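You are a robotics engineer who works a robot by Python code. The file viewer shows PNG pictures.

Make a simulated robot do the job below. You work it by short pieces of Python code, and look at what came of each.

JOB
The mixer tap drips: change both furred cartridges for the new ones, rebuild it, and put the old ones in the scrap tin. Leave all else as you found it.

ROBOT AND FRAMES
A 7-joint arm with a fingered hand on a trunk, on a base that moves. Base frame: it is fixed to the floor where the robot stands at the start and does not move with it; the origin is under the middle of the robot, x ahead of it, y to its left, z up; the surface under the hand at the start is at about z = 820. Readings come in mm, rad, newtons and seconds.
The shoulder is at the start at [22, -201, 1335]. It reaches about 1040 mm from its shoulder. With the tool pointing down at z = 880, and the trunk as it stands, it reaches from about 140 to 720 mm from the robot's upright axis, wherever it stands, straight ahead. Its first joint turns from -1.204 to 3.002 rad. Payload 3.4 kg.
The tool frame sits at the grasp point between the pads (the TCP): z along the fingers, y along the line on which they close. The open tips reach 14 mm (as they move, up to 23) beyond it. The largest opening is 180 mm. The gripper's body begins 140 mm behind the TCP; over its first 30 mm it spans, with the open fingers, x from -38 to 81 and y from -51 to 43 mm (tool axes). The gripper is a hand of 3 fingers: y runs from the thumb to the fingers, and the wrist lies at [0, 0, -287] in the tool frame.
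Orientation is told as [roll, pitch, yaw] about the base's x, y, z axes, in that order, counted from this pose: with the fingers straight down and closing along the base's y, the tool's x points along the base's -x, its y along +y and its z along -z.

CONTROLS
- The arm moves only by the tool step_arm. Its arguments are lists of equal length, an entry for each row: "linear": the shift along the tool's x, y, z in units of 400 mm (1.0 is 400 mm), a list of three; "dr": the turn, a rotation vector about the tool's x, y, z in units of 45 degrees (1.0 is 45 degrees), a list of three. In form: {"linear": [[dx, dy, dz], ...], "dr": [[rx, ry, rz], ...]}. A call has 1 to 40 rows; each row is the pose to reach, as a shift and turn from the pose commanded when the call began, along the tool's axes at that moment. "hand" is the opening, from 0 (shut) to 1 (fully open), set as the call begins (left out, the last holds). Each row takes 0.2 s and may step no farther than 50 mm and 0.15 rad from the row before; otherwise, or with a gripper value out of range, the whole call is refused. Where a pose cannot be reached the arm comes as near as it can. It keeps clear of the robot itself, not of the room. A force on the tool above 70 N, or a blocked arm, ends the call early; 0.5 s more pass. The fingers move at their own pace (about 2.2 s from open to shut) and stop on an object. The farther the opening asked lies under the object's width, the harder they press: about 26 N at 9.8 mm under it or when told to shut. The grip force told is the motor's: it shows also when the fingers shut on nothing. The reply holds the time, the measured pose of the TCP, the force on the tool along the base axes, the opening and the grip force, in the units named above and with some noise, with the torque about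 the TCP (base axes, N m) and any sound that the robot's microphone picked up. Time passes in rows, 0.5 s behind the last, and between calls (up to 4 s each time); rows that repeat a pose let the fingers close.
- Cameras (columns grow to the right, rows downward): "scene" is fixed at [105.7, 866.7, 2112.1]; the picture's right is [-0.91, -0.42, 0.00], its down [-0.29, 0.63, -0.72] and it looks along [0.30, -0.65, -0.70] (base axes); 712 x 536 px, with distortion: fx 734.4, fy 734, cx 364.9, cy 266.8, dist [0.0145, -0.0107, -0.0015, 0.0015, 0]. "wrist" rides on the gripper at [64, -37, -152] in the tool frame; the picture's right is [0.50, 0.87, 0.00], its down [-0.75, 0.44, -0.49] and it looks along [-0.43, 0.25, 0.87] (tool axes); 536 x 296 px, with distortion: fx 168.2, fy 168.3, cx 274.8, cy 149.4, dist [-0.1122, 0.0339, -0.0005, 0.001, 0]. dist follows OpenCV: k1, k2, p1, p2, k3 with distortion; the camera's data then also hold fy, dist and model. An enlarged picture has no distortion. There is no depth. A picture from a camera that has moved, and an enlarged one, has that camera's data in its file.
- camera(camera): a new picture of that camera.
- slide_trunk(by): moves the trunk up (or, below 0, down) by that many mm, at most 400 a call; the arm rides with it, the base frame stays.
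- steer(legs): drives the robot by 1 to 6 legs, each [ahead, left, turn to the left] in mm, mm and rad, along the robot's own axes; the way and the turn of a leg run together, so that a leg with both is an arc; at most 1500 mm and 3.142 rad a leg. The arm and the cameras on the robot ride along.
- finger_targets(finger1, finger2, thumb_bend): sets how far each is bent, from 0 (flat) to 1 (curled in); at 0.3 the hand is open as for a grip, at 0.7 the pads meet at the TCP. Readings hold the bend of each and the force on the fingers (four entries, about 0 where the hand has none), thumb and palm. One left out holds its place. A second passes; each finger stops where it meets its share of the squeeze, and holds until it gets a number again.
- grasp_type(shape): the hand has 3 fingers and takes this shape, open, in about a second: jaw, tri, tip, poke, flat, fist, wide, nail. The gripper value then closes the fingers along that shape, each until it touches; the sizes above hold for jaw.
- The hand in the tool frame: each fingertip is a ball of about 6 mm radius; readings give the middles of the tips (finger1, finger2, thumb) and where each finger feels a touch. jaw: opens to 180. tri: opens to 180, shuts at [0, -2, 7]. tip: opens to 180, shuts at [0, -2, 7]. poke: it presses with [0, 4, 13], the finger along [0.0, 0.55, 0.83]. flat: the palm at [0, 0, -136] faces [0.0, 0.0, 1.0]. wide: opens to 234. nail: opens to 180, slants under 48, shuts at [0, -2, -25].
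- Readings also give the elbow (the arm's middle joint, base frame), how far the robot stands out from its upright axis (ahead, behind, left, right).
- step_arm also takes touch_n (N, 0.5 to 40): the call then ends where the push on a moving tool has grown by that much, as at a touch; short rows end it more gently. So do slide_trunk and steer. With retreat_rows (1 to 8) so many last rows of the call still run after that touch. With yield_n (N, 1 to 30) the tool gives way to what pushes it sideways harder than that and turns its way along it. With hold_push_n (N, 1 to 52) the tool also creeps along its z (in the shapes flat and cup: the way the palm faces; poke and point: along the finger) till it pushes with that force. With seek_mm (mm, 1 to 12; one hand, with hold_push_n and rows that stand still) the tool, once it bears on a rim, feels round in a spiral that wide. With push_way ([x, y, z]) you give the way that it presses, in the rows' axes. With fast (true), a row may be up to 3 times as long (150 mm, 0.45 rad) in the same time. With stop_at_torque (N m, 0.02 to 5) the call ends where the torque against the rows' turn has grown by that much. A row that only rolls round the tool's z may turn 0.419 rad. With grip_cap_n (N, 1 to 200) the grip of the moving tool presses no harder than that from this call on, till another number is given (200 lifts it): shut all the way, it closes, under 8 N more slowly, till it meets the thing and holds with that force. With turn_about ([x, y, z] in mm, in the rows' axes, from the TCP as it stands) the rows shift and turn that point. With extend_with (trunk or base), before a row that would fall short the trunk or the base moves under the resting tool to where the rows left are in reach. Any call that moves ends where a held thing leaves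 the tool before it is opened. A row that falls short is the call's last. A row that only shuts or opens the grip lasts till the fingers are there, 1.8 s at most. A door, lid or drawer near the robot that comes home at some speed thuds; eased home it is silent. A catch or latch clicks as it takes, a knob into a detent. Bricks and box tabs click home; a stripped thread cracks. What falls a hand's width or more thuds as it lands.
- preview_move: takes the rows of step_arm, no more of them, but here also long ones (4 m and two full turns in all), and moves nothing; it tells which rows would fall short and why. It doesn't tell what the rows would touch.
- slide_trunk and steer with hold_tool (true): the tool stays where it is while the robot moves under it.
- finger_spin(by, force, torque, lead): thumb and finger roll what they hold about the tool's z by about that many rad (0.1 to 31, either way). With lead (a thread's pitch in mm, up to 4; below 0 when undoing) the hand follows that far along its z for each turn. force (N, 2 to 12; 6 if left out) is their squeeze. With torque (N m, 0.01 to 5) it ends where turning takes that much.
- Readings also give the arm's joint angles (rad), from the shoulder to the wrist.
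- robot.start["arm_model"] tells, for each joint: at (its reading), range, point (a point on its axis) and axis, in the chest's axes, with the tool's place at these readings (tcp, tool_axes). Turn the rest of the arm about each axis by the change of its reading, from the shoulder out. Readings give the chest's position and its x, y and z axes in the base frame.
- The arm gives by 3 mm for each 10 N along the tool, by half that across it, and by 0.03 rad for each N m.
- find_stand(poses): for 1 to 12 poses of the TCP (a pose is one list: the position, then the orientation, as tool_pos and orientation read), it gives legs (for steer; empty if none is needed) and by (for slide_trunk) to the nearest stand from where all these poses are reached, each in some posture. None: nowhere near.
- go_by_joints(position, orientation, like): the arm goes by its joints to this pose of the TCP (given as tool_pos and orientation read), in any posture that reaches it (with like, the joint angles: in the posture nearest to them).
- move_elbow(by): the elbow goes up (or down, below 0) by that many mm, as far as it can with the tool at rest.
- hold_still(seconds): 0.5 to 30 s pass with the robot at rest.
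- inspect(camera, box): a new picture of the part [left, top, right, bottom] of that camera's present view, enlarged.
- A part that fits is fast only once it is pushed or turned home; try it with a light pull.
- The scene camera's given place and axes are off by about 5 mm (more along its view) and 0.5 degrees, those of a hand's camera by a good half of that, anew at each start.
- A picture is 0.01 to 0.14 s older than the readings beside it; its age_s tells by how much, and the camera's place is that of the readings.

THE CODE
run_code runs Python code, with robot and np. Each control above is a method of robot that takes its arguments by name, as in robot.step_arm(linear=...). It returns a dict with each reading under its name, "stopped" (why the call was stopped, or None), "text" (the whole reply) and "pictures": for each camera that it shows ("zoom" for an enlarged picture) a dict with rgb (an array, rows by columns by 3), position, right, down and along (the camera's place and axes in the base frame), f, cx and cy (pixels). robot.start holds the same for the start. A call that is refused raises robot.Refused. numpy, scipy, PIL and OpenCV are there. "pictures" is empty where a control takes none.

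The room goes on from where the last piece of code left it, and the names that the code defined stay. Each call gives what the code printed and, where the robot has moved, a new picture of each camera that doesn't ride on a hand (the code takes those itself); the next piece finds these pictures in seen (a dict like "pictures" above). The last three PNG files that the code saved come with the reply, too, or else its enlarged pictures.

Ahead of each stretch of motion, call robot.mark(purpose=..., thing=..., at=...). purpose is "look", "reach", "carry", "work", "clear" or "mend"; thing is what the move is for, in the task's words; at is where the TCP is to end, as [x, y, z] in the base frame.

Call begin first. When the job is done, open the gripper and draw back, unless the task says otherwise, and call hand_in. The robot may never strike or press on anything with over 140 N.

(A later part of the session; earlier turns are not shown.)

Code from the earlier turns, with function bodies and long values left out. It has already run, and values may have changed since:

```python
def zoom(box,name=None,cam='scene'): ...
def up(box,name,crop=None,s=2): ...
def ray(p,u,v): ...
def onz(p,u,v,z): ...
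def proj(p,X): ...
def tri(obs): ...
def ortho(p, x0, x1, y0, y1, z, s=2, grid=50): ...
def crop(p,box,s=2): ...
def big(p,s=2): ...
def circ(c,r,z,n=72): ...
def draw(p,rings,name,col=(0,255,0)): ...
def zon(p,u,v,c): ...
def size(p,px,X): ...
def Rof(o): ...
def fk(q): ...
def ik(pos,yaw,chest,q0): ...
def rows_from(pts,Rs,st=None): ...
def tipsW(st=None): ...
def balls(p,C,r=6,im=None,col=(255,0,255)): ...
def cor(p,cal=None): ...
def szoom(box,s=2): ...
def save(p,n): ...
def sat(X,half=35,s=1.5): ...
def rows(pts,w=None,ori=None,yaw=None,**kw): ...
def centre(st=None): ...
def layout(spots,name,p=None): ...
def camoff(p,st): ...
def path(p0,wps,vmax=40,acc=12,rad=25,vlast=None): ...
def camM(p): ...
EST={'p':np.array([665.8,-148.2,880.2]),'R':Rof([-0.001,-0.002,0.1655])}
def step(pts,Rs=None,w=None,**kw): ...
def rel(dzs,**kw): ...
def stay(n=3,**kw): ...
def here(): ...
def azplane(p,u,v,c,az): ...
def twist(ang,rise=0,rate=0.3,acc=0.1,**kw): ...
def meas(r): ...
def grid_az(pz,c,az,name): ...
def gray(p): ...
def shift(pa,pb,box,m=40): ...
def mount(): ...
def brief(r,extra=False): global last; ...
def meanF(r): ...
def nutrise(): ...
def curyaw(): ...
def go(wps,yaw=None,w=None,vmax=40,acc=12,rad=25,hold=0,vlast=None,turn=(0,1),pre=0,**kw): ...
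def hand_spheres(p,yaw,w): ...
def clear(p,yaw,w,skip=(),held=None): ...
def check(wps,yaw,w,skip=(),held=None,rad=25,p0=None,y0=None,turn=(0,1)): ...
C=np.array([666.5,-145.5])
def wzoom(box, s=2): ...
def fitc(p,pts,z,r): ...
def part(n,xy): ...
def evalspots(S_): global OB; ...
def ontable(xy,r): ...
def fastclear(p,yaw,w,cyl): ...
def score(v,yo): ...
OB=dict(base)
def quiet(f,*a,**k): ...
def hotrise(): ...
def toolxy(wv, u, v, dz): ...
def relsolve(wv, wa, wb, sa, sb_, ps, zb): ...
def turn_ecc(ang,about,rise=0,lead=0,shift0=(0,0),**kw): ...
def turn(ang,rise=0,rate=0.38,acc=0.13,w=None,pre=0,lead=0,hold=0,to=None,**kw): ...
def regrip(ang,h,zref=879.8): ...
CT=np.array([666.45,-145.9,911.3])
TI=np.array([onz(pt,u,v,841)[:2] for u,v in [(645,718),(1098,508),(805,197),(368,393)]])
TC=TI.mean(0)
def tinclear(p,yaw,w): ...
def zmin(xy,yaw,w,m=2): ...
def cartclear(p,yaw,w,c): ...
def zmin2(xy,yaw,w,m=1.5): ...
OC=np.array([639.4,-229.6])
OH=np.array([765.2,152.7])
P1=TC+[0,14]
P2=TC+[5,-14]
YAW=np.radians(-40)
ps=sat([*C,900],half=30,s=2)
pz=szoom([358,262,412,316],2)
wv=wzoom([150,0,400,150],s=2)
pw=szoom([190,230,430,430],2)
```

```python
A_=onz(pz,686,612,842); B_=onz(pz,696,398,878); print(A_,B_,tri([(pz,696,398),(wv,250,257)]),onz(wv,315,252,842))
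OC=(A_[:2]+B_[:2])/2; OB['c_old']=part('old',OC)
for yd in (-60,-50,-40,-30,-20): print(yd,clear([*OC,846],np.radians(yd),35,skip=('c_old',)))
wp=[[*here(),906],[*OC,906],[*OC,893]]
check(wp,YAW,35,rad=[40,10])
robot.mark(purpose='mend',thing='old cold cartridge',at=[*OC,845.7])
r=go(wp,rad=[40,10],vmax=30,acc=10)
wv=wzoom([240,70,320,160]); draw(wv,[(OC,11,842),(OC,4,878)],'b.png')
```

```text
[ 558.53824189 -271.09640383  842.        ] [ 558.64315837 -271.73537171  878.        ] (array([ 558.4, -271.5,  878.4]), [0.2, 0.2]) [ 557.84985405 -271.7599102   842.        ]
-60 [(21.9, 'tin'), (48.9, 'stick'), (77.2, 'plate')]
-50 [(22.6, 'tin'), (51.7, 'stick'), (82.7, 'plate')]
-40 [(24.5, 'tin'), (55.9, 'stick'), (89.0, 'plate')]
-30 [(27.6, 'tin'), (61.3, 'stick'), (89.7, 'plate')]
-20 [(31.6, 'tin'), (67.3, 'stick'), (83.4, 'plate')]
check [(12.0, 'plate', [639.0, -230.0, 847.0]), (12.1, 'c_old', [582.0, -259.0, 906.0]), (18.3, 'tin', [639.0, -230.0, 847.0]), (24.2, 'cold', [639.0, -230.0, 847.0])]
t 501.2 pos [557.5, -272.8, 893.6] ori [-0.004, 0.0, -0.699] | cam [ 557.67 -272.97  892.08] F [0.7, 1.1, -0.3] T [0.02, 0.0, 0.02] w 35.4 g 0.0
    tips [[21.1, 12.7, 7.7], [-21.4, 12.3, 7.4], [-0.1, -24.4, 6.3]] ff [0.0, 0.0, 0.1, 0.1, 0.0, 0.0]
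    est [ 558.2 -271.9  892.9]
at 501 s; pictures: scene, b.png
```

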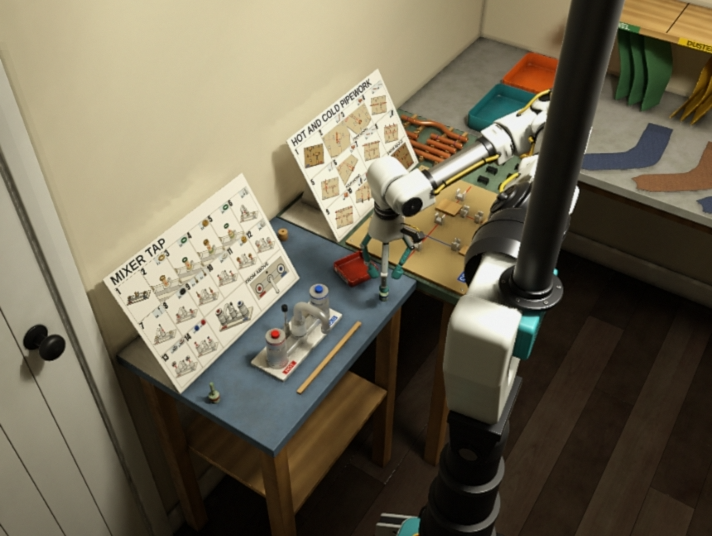

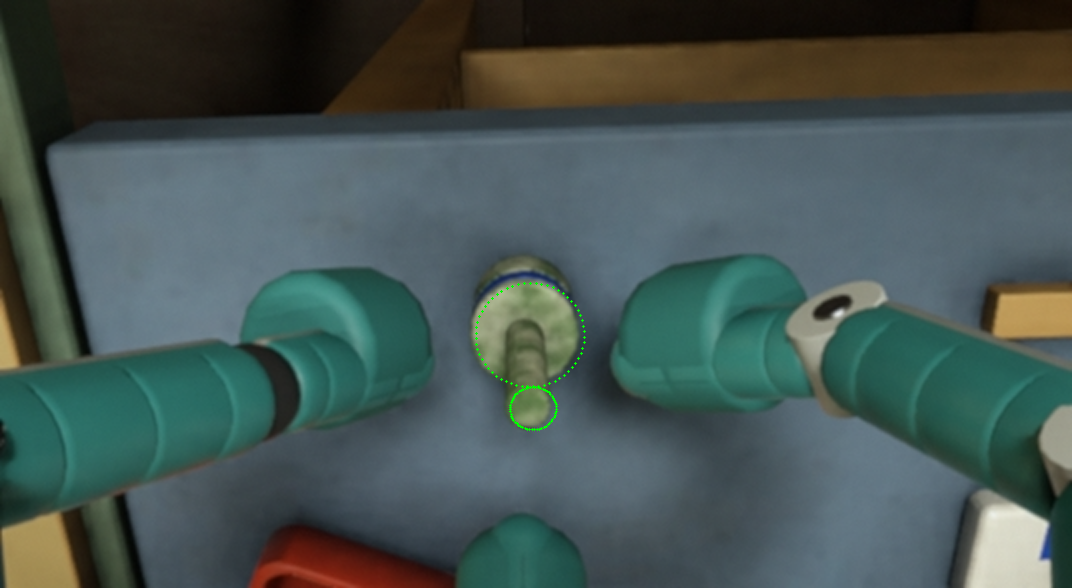

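```python
X=onz(wv,526,333,842); G_=(X[:2]+OC)/2; print(X)
robot.mark(purpose='reach',thing='old cold cartridge',at=[*G_,845.5])
r=quiet(go,[[*G_,845.5]],vmax=18,acc=6)
r=stay(3,w=0,grip_cap_n=9)
zg=EST['p'][2]; print(centre(),zg)
wv0=wzoom([240,95,320,170]); save(wv0,'b.png')
pt=sat([640,-310,835],half=36,s=2); draw(pt,[(P1,11,825),(P2,11,825)]+[(c_,1,841) for c_ in TI],'a.png')
```

```text
[ 557.84438267 -272.06968736  842.        ]
  t 502.7 [558.7, -270.4, 845.1] yaw -0.699 F [0.  0.5 0.2] Tz -0.03 w 35.4 g 0.0 []
t 504.3 pos [558.6, -270.4, 845.0] ori [-0.004, 0.0, -0.699] | cam [ 558.62 -269.93  845.52] F [0.4, -0.5, 0.1] T [0.02, 0.01, -0.03] w 18.7 g 6.2
    mean force: [-0.1, 0.0, -0.05]
    touch: [[9.1, 5.0, 7.2], [-7.9, 5.2, 6.8], [0.2, -11.6, 6.8]]
    tips [[13.2, 7.8, 6.9], [-12.2, 6.9, 7.2], [0.0, -16.4, 7.5]] ff [5.6, 5.9, 0.0, 0.1, 6.4, 0.1]
    est [ 558.5 -270.8  845.4]
(array([ 557.24, -270.78]), 18.6, 837.8) 845.381875
at 504 s; pictures: scene, b.png, a.png
```

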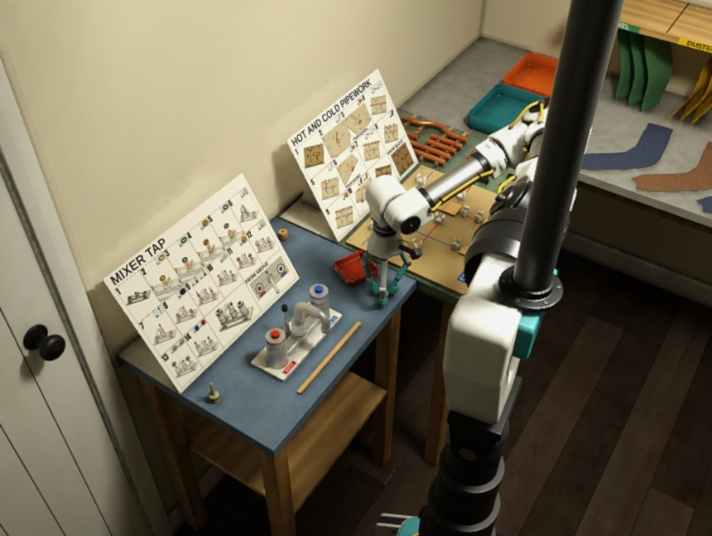

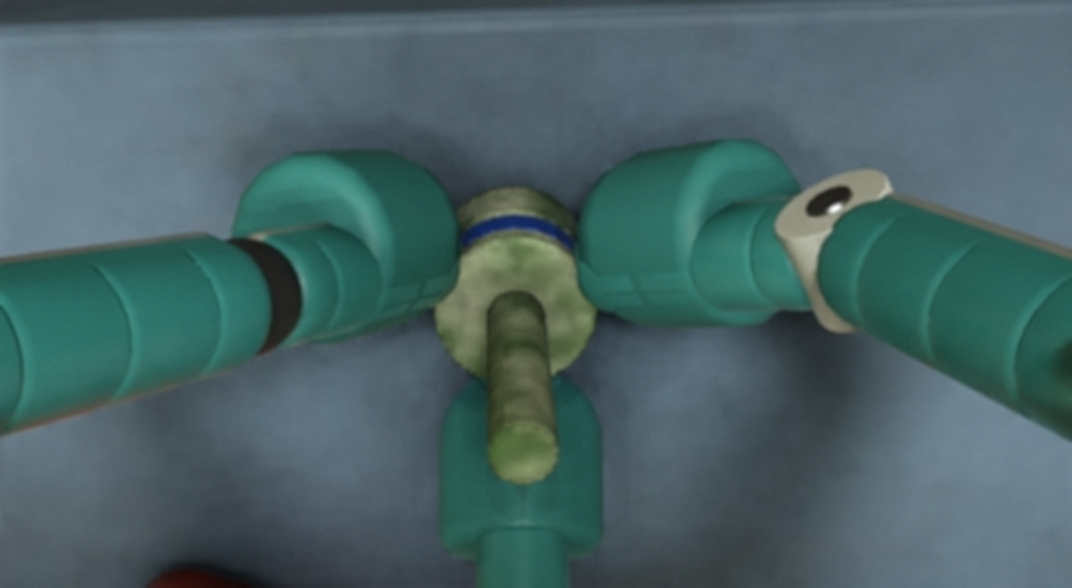

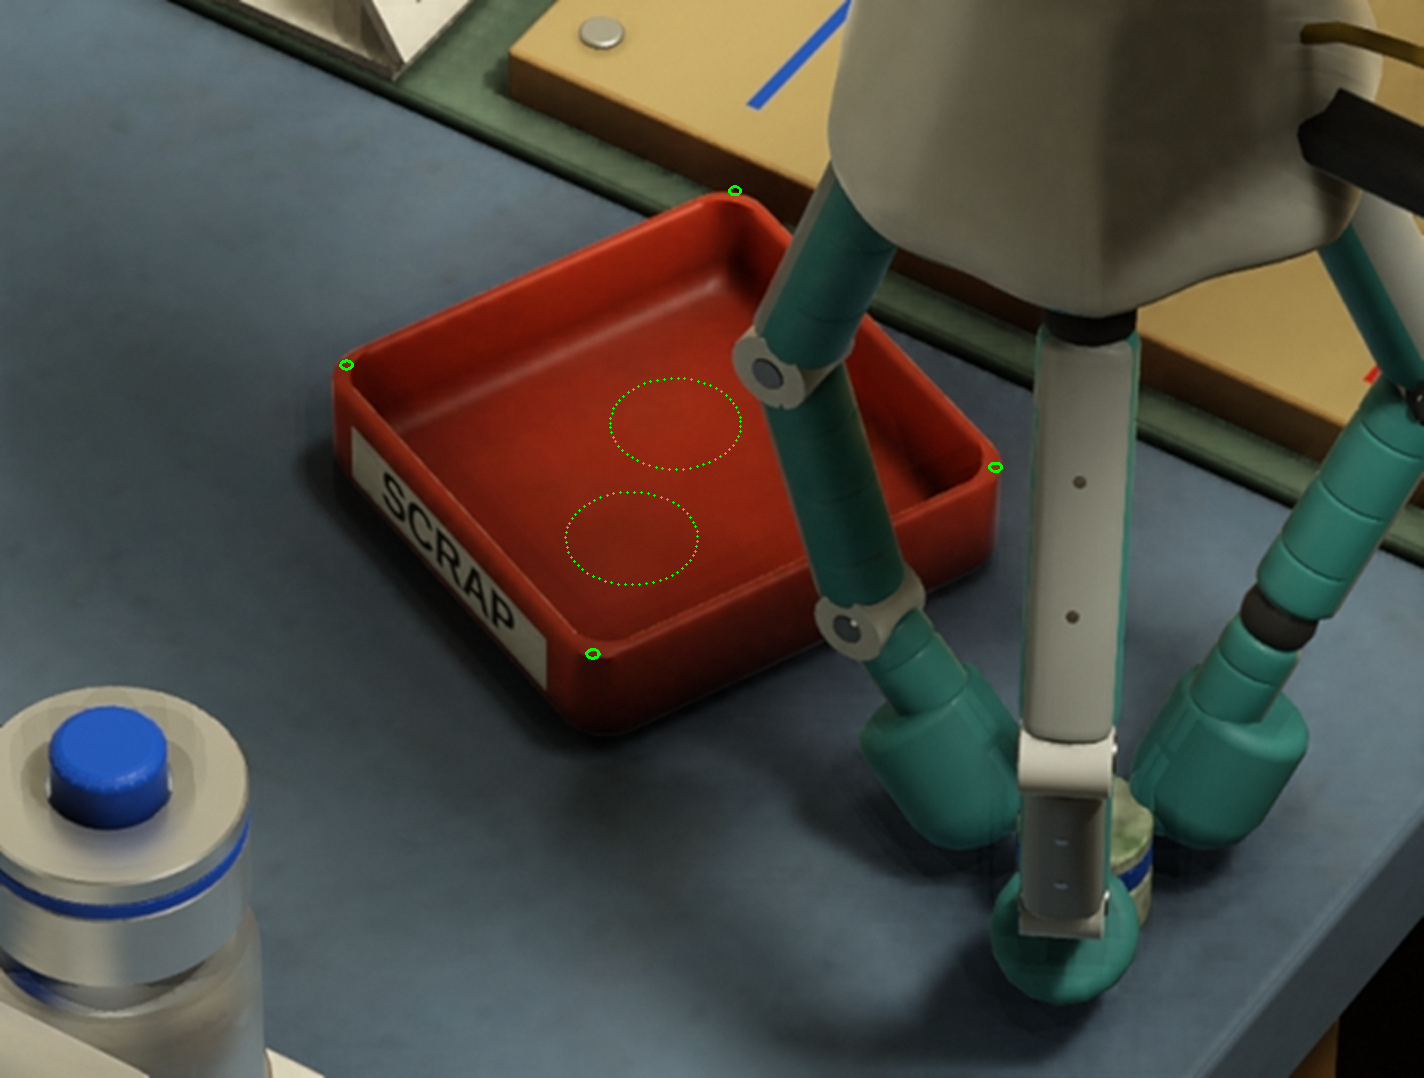

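```python
OB.pop('c_old',None)
wp=[[*here(),888],[*P1,888],[*P1,852.5]]
check(wp,YAW,19,rad=[25,18],held=(11,23.4),skip=('tin',))
robot.mark(purpose='carry',thing='old cold cartridge',at=[*P1,850])
r=go(wp,rad=[25,18],vmax=26,acc=8,vlast=(16,6),hold=1)
wv=wzoom([225,80,335,190]); draw(wv,[(c_,1,841) for c_ in TI],'b.png')
pt=sat([*TC,838],half=28,s=2); save(pt,'a.png')
```

```text
check [(61.1, 'stick', [558.0, -271.0, 847.0]), (87.6, 'cold', [658.0, -314.0, 852.0]), (91.5, 'plate', [558.0, -271.0, 847.0]), (106.1, 'board', [658.0, -314.0, 852.0])]
t 507.4 pos [658.7, -313.8, 853.5] ori [0.001, -0.005, -0.699] | cam [ 658.02 -313.64  850.57] F [-0.2, 0.1, -1.0] T [0.0, 0.01, -0.01] w 18.8 g 6.2
    touch: [[9.4, 5.7, 7.1], [-8.1, 5.2, 7.5], [-0.3, -12.0, 6.9]]
    tips [[12.7, 7.0, 7.0], [-12.2, 6.9, 7.2], [0.0, -16.4, 7.5]] ff [5.4, 5.7, 0.0, 0.0, 6.5, 0.1]
    est [ 658.4 -313.8  852.3]
at 507 s; pictures: scene, b.png, a.png
```

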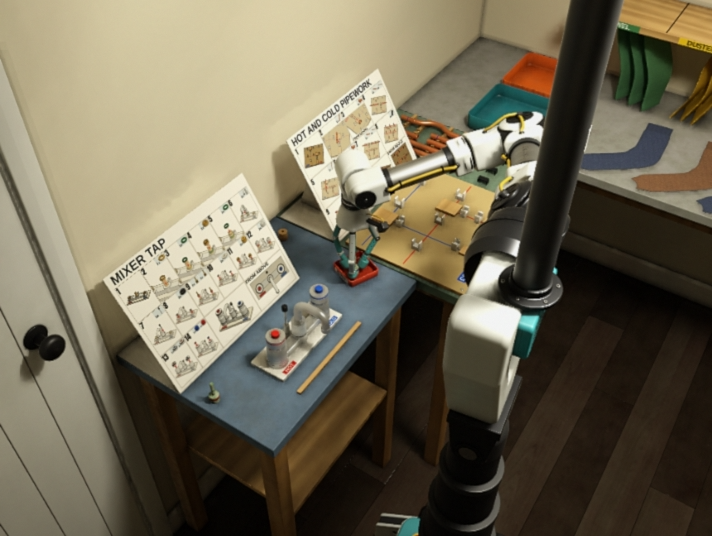

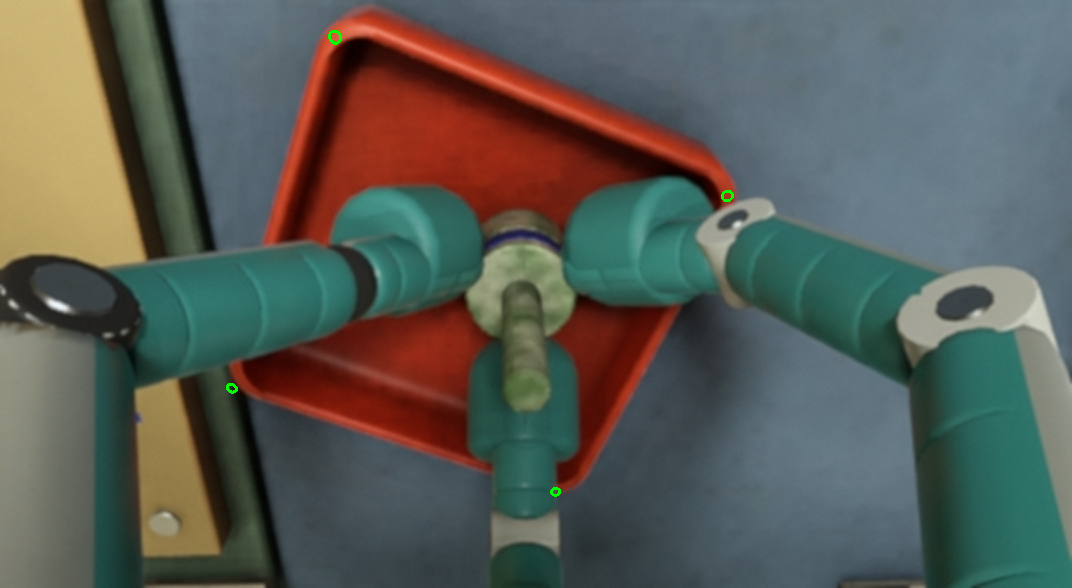

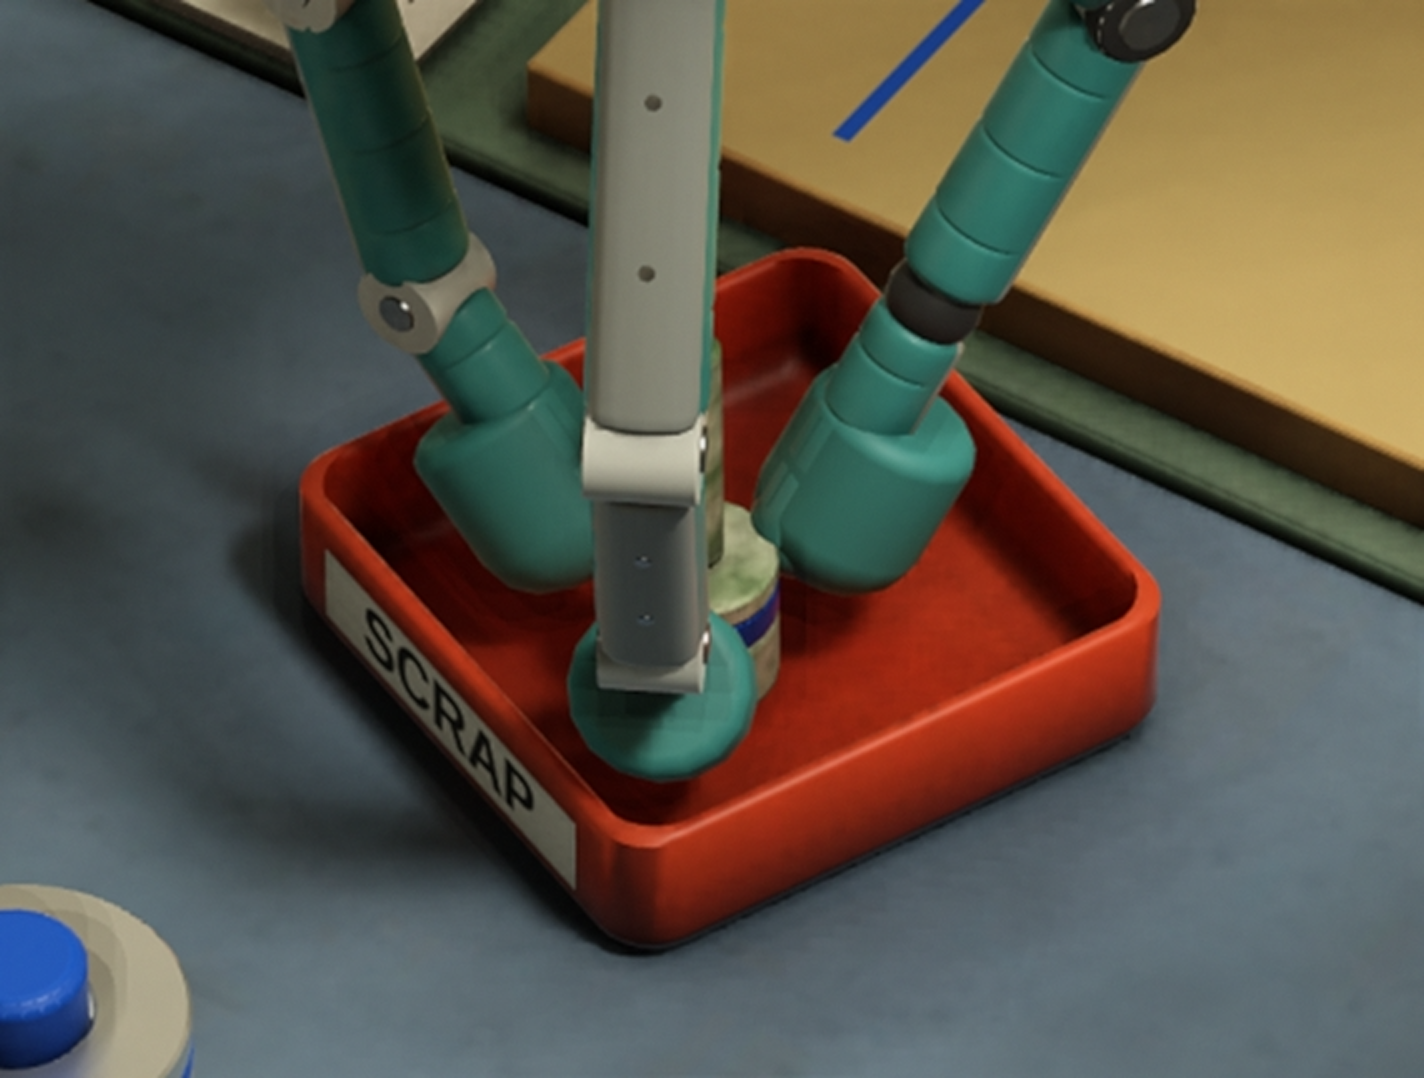

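```python
r=rel([-1.2,-2.4,-3.4,-4.2,-5],touch_n=2)
pt=sat([*TC,838],half=28,s=2); save(pt,'a.png')
wv=wzoom([225,80,335,190]); save(wv,'b.png')
```

```text
t 509.1 pos [658.4, -314.7, 850.4] ori [0.001, -0.005, -0.699] | cam [ 659.09 -314.25  849.52] F [0.5, -0.1, 0.6] T [-0.05, 0.01, 0.02] w 18.8 g 6.3
    touch: [[10.9, 4.9, 6.8], [-7.8, 4.8, 6.8], [0.5, -13.8, 7.7]]
    stopped in row 5: the force on the tool changed by as much as was asked; the commanded pose now lies on the row's line, as far along as the tool got
    tips [[12.7, 7.0, 7.0], [-12.2, 6.9, 7.2], [-0.4, -16.9, 6.8]] ff [5.7, 5.3, 0.0, 0.0, 6.4, 0.0]
    est [ 658.5 -314.   850. ]
at 509 s; pictures: scene, a.png, b.png
```

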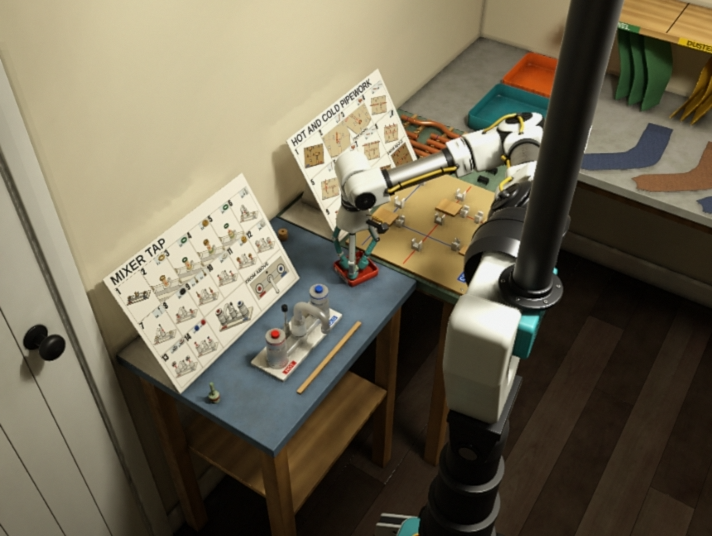

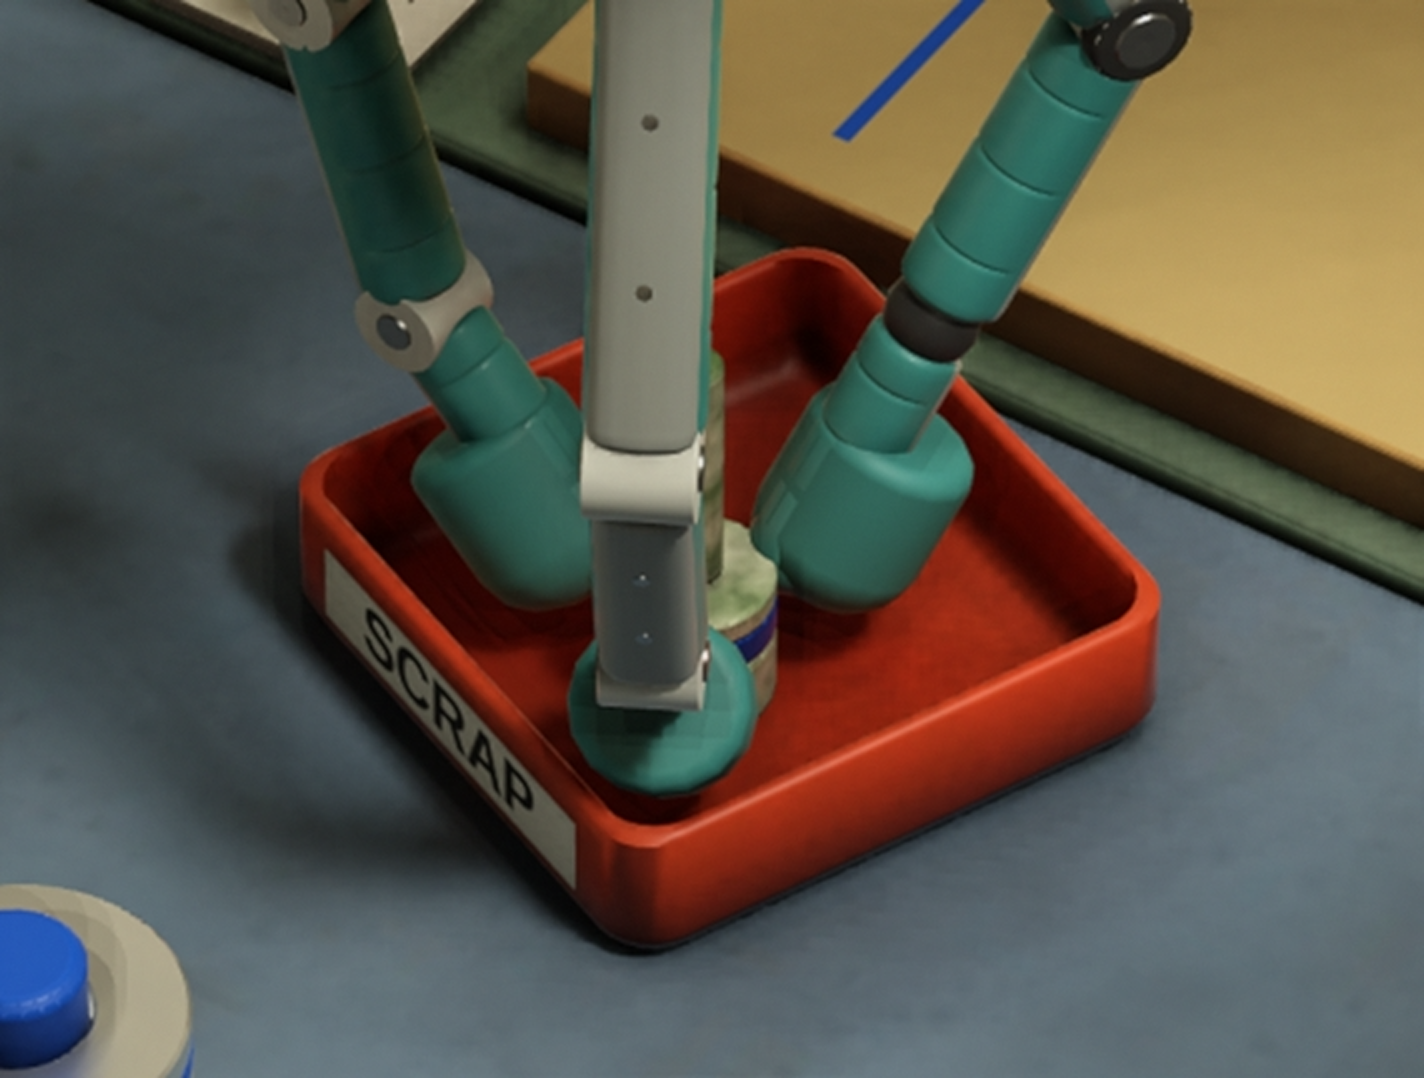

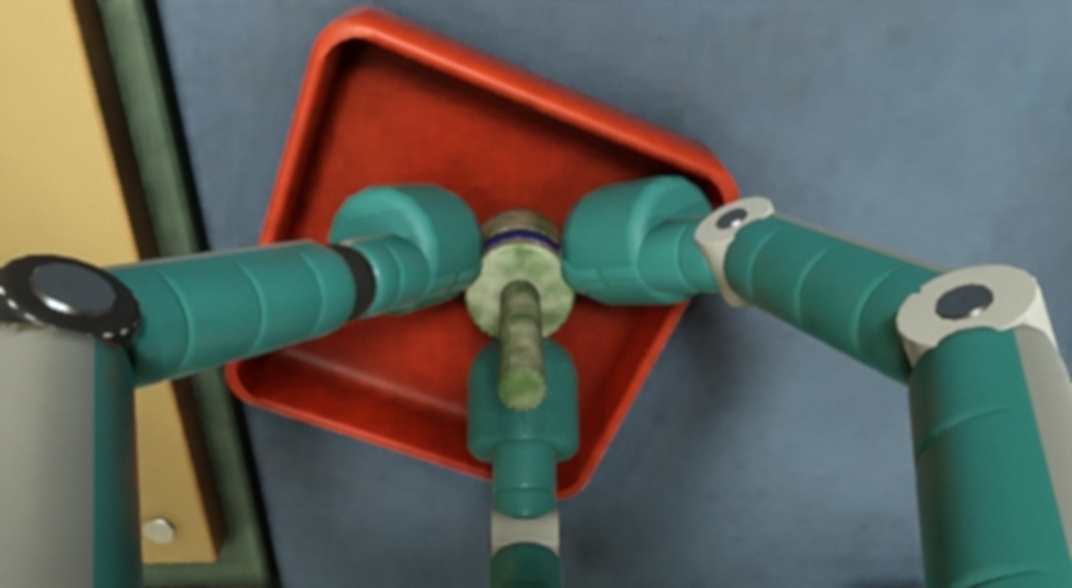

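```python
robot.mark(purpose='clear',thing='old cold cartridge',at=[*here(),850])
r=quiet(stay,2,w=26)
OB['c_old']=[(*P1,11.5,846),(*P1,4,882)]
ph=sat([*OH,845],half=22,s=1.5); draw(ph,[(OH,11,842),(OH,4,878)],'c.png')
yh=np.radians(-10)
wp=[[*here(),992],[735,110,992],[*OH,935],[*OH,895]]
check(wp,yh,26,rad=[80,55,20],turn=(0.2,0.9),skip=('tin',))
check(wp,yh,35,rad=[80,55,20],turn=(0.2,0.9),skip=('tin',))
print(np.round(path(EST['p'],wp,40,12,[80,55,20])[:8]))
pv=robot.preview_move(linear=[(EST['R'].T@(np.array(w_)-EST['p'])/400).tolist() for w_ in wp+[[*OH,845]]],dr=[[0,0,0]]+[[0,0,-(yh-curyaw())/(np.pi/4)]]*4); print(pv['text'][:300])
```

```text
t 510.2 [657.6, -314.0, 849.6] yaw -0.699 F [-0.   0.   0.3] Tz 0.02 w 25.2 g 0.1 []
check [(0.9, 'c_old', [658.0, -314.0, 851.0]), (11.4, 'h_old', [765.0, 153.0, 895.0]), (21.9, 'spout', [699.0, -88.0, 992.0]), (46.5, 'cold', [683.0, -176.0, 992.0])]
check [(5.4, 'c_old', [658.0, -314.0, 851.0]), (15.3, 'h_old', [765.0, 153.0, 895.0]), (20.6, 'spout', [697.0, -98.0, 992.0]), (46.5, 'cold', [683.0, -176.0, 992.0])]
[[ 658. -314.  856.]
 [ 658. -314.  873.]
 [ 658. -314.  902.]
 [ 659. -312.  933.]
 [ 660. -305.  956.]
 [ 662. -293.  973.]
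 [ 665. -275.  985.]
 [ 670. -252.  991.]]
every row is in reach
fingertips at the last pose, as now bent (base frame): [[750.0, 165.0, 839.0], [782.0, 159.0, 838.0], [761.0, 135.0, 839.0]]
at 510 s; pictures: scene, c.png
```

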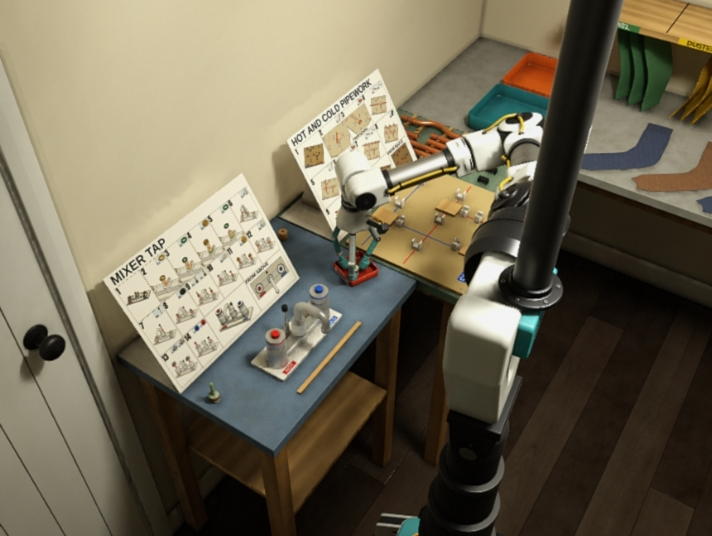

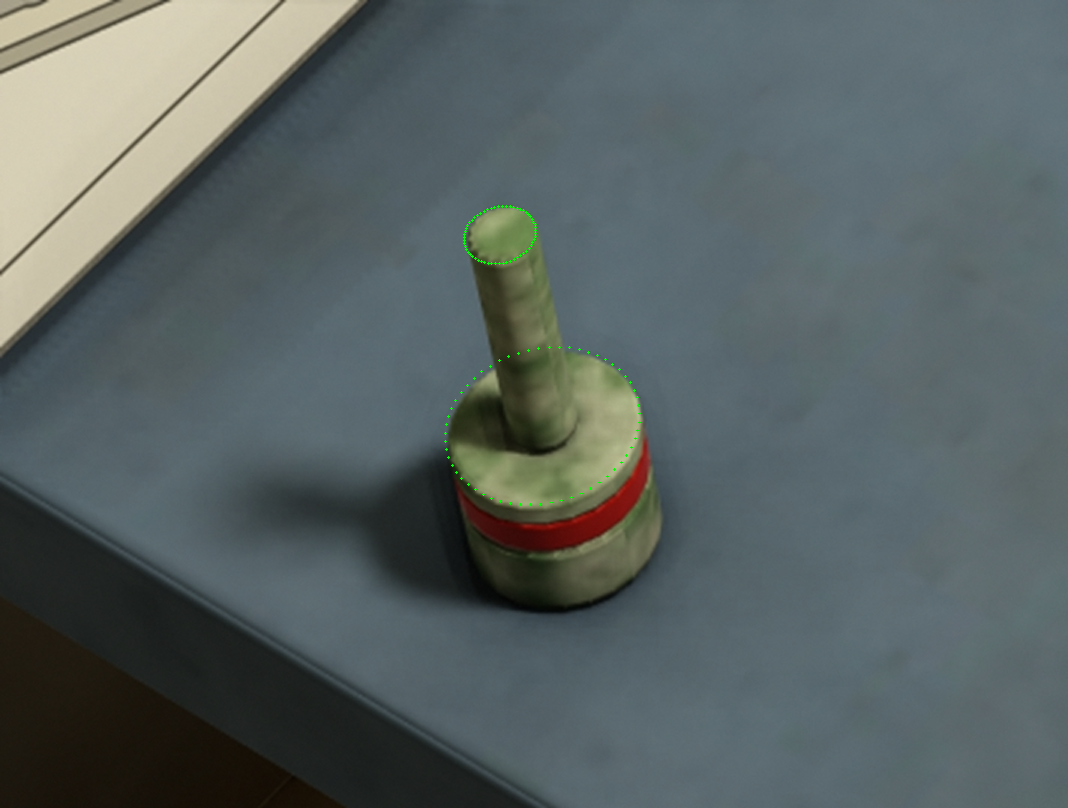

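```python
YAW=yh
robot.mark(purpose='reach',thing='old hot cartridge',at=[*OH,845.7])
r=go(wp,rad=[80,55,20],turn=(0.2,0.9),acc=10)
wv=wzoom([240,70,320,160]); draw(wv,[(OH,11,842),(OH,4,878)],'b.png')
pt=sat([*TC,838],half=28,s=2); draw(pt,[(P1,11,846),(P2,11,826)]+[(c_,1,841) for c_ in TI],'a.png')
```

```text
t 515.7 pos [764.8, 153.4, 897.0] ori [-0.001, 0.001, -0.17] | cam [765.59 153.1  897.7 ] F [0.5, 0.6, -0.9] T [0.02, 0.02, 0.03] w 25.1 g 0.1
    tips [[16.2, 9.0, 6.4], [-16.7, 9.8, 8.0], [-0.1, -18.4, 6.7]] ff [0.0, 0.1, 0.0, 0.0, 0.0, 0.0]
    est [765.2 152.9 895.8]
at 516 s; pictures: scene, b.png, a.png
```

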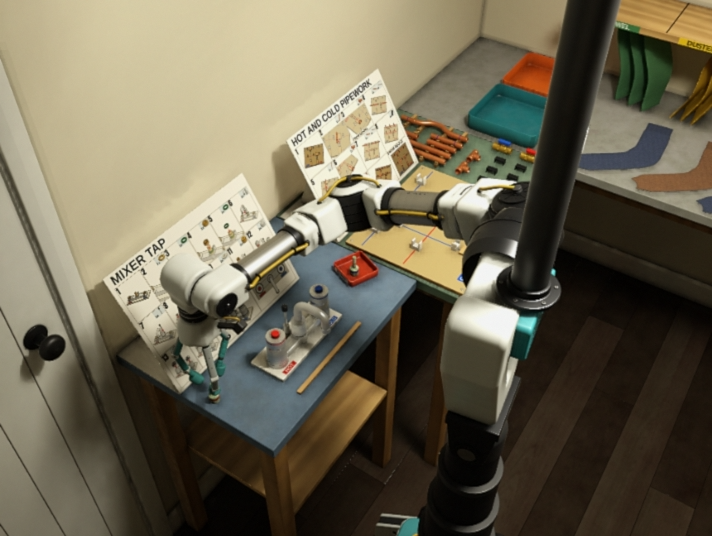

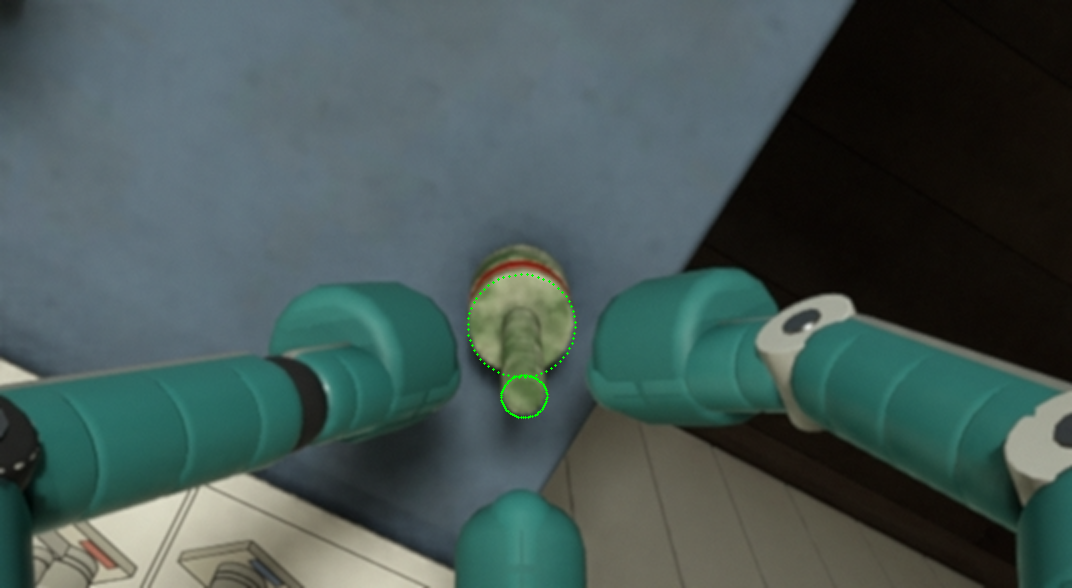

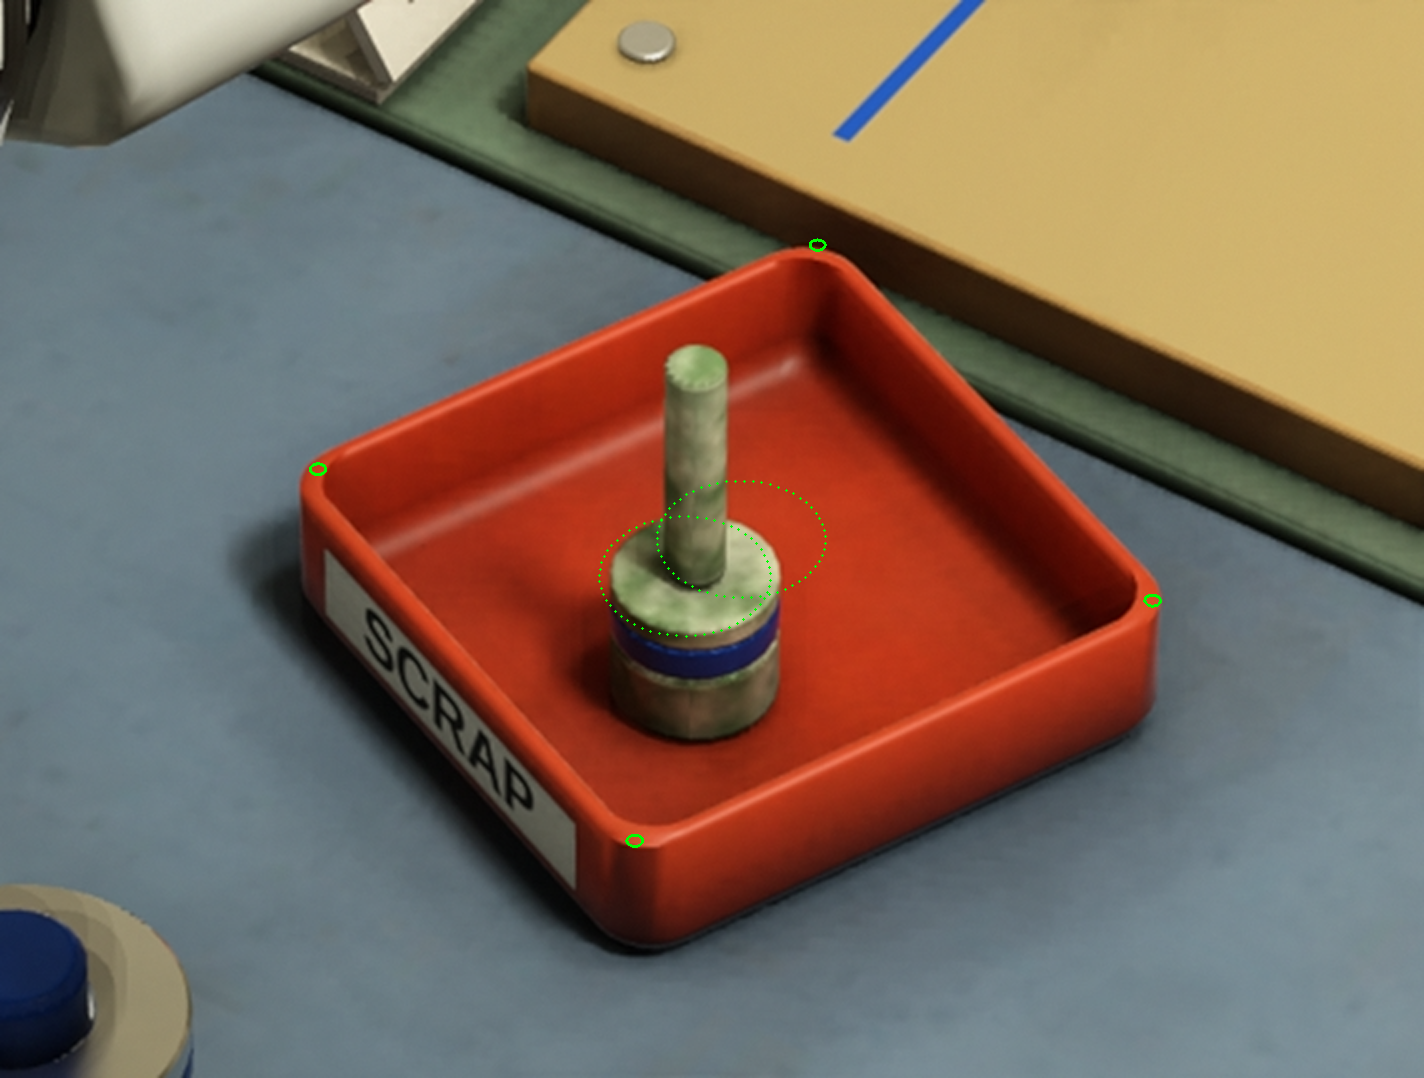

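```python
P1=onz(pt,696,576,846)[:2]; print('first in tin',P1,onz(pt,696,367,882)); OB['c_old']=[(*P1,11.5,846),(*P1,4,882)]
r=quiet(go,[[*OH,845.7]],w=35,vmax=18,acc=6)
r=stay(3,w=0,grip_cap_n=9)
zg=EST['p'][2]; print(centre(),zg)
wv0=wzoom([240,95,320,170]); save(wv0,'b.png')
opts=[]
for yd in range(-5,31,5):
    for dx in range(-4,12):
        for dy in range(-18,-8):
            g=TC+[dx,dy]; s_=np.linalg.norm(g-P1)
            if s_<26.5: continue
            z=zmin2(g,np.radians(yd),25); cc=cartclear([*g,850],np.radians(yd),25,P1)
            if cc>=3: opts.append((z,-round(float(cc),1),yd,dx,dy,round(float(s_),1)))
opts.sort(); print(opts[:8])
```

```text
first in tin [ 657.04826519 -314.28654659] [ 657.51099345 -315.22494272  882.        ]
  t 517.3 [764.8, 154.2, 845.8] yaw -0.17 F [ 0.1 -1.1 -0.2] Tz -0.03 w 34.6 g 0.1 []
t 518.9 pos [764.8, 154.2, 845.3] ori [0.0, 0.001, -0.17] | cam [764.2  152.49 845.91] F [0.2, 0.0, 0.6] T [0.0, -0.02, -0.02] w 18.3 g 8.8
    mean force: [0.19, -0.2, 0.19]
    touch: [[10.7, 5.5, 7.1], [-8.3, 4.8, 6.6], [0.9, -11.0, 7.3]]
    tips [[12.8, 8.6, 7.3], [-12.3, 6.7, 7.0], [0.1, -13.5, 6.1]] ff [8.6, 8.2, 0.0, 0.0, 8.7, 0.0]
    est [764.9 153.2 845.6]
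(array([764.17, 155.13]), 16.7, 838.5) 845.6019125
[(853.4, -3.5, 10, 4, -13, 27.1), (854.0, -3.5, 10, 5, -14, 28.2), (854.2, -3.7, 10, 3, -13, 26.9), (854.6, -4.2, 10, 4, -14, 28.0), (854.9, -4.2, 10, 5, -15, 29.2), (855.2, -4.1, 10, 3, -14, 27.9), (855.4, -3.6, 15, 5, -13, 27.3), (855.5, -4.9, 10, 4, -15, 29.0)]
at 519 s; pictures: scene, b.png
```

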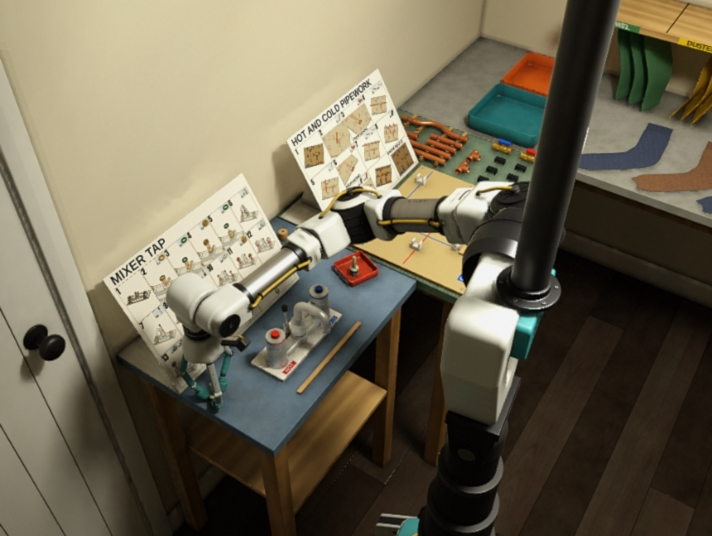

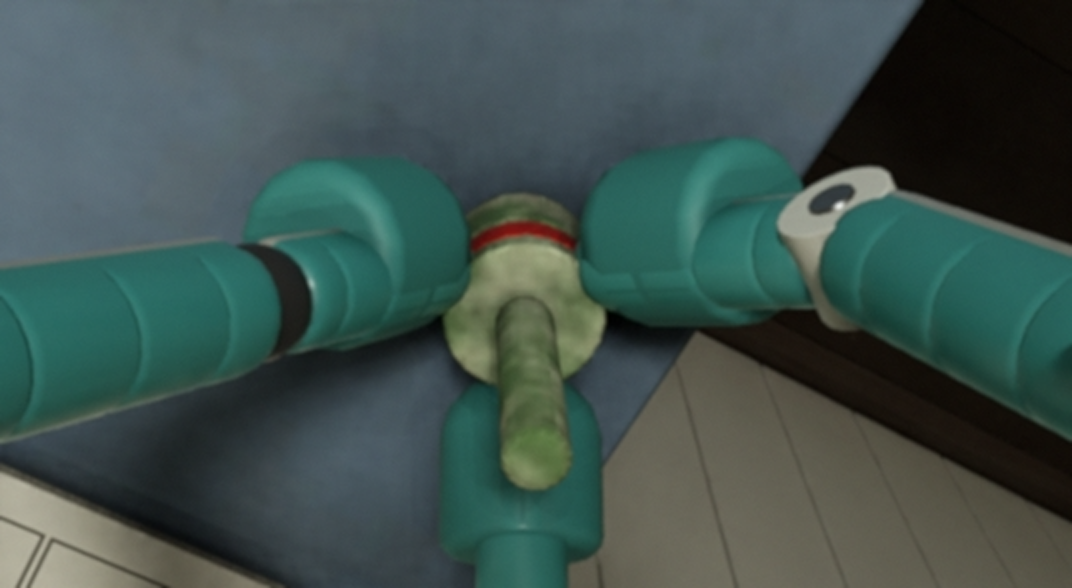

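```python
OB.pop('h_old',None)
P2=TC+[4.5,-13.5]; YAW=np.radians(10)
wp=[[*here(),915],[735,100,1000],[*P2,1000],[*P2,854]]
check(wp,YAW,19,rad=[30,50,75],held=(11,23.6),skip=('tin',),turn=(0.2,0.7))
robot.mark(purpose='carry',thing='old hot cartridge',at=[*P2,850])
r=go(wp,rad=[30,50,75],vmax=38,acc=9,vlast=(30,8),turn=(0.2,0.7),hold=1)
wv=wzoom([225,80,335,190]); draw(wv,[(c_,1,841) for c_ in TI],'b.png')
pt=sat([*TC,838],half=28,s=2); save(pt,'a.png')
```

```text
check [(2.1, 'c_old', [663.0, -341.0, 854.0]), (29.6, 'spout', [705.0, -83.0, 1000.0]), (42.0, 'board', [765.0, 153.0, 847.0]), (49.8, 'cold', [694.0, -151.0, 1000.0])]
t 525.8 pos [661.4, -342.5, 852.9] ori [0.001, 0.003, 0.173] | cam [ 661.11 -341.81  853.06] F [0.7, 0.0, -1.2] T [0.0, 0.03, -0.01] w 18.3 g 8.3
    touch: [[10.2, 5.1, 7.3], [-9.3, 6.7, 7.2], [1.1, -10.9, 7.6]]
    tips [[12.5, 6.9, 7.7], [-12.3, 6.7, 7.0], [-0.2, -15.3, 6.9]] ff [8.9, 7.8, 0.0, 0.1, 8.7, 0.1]
    est [ 662.3 -341.6  853.6]
at 526 s; pictures: scene, b.png, a.png
```

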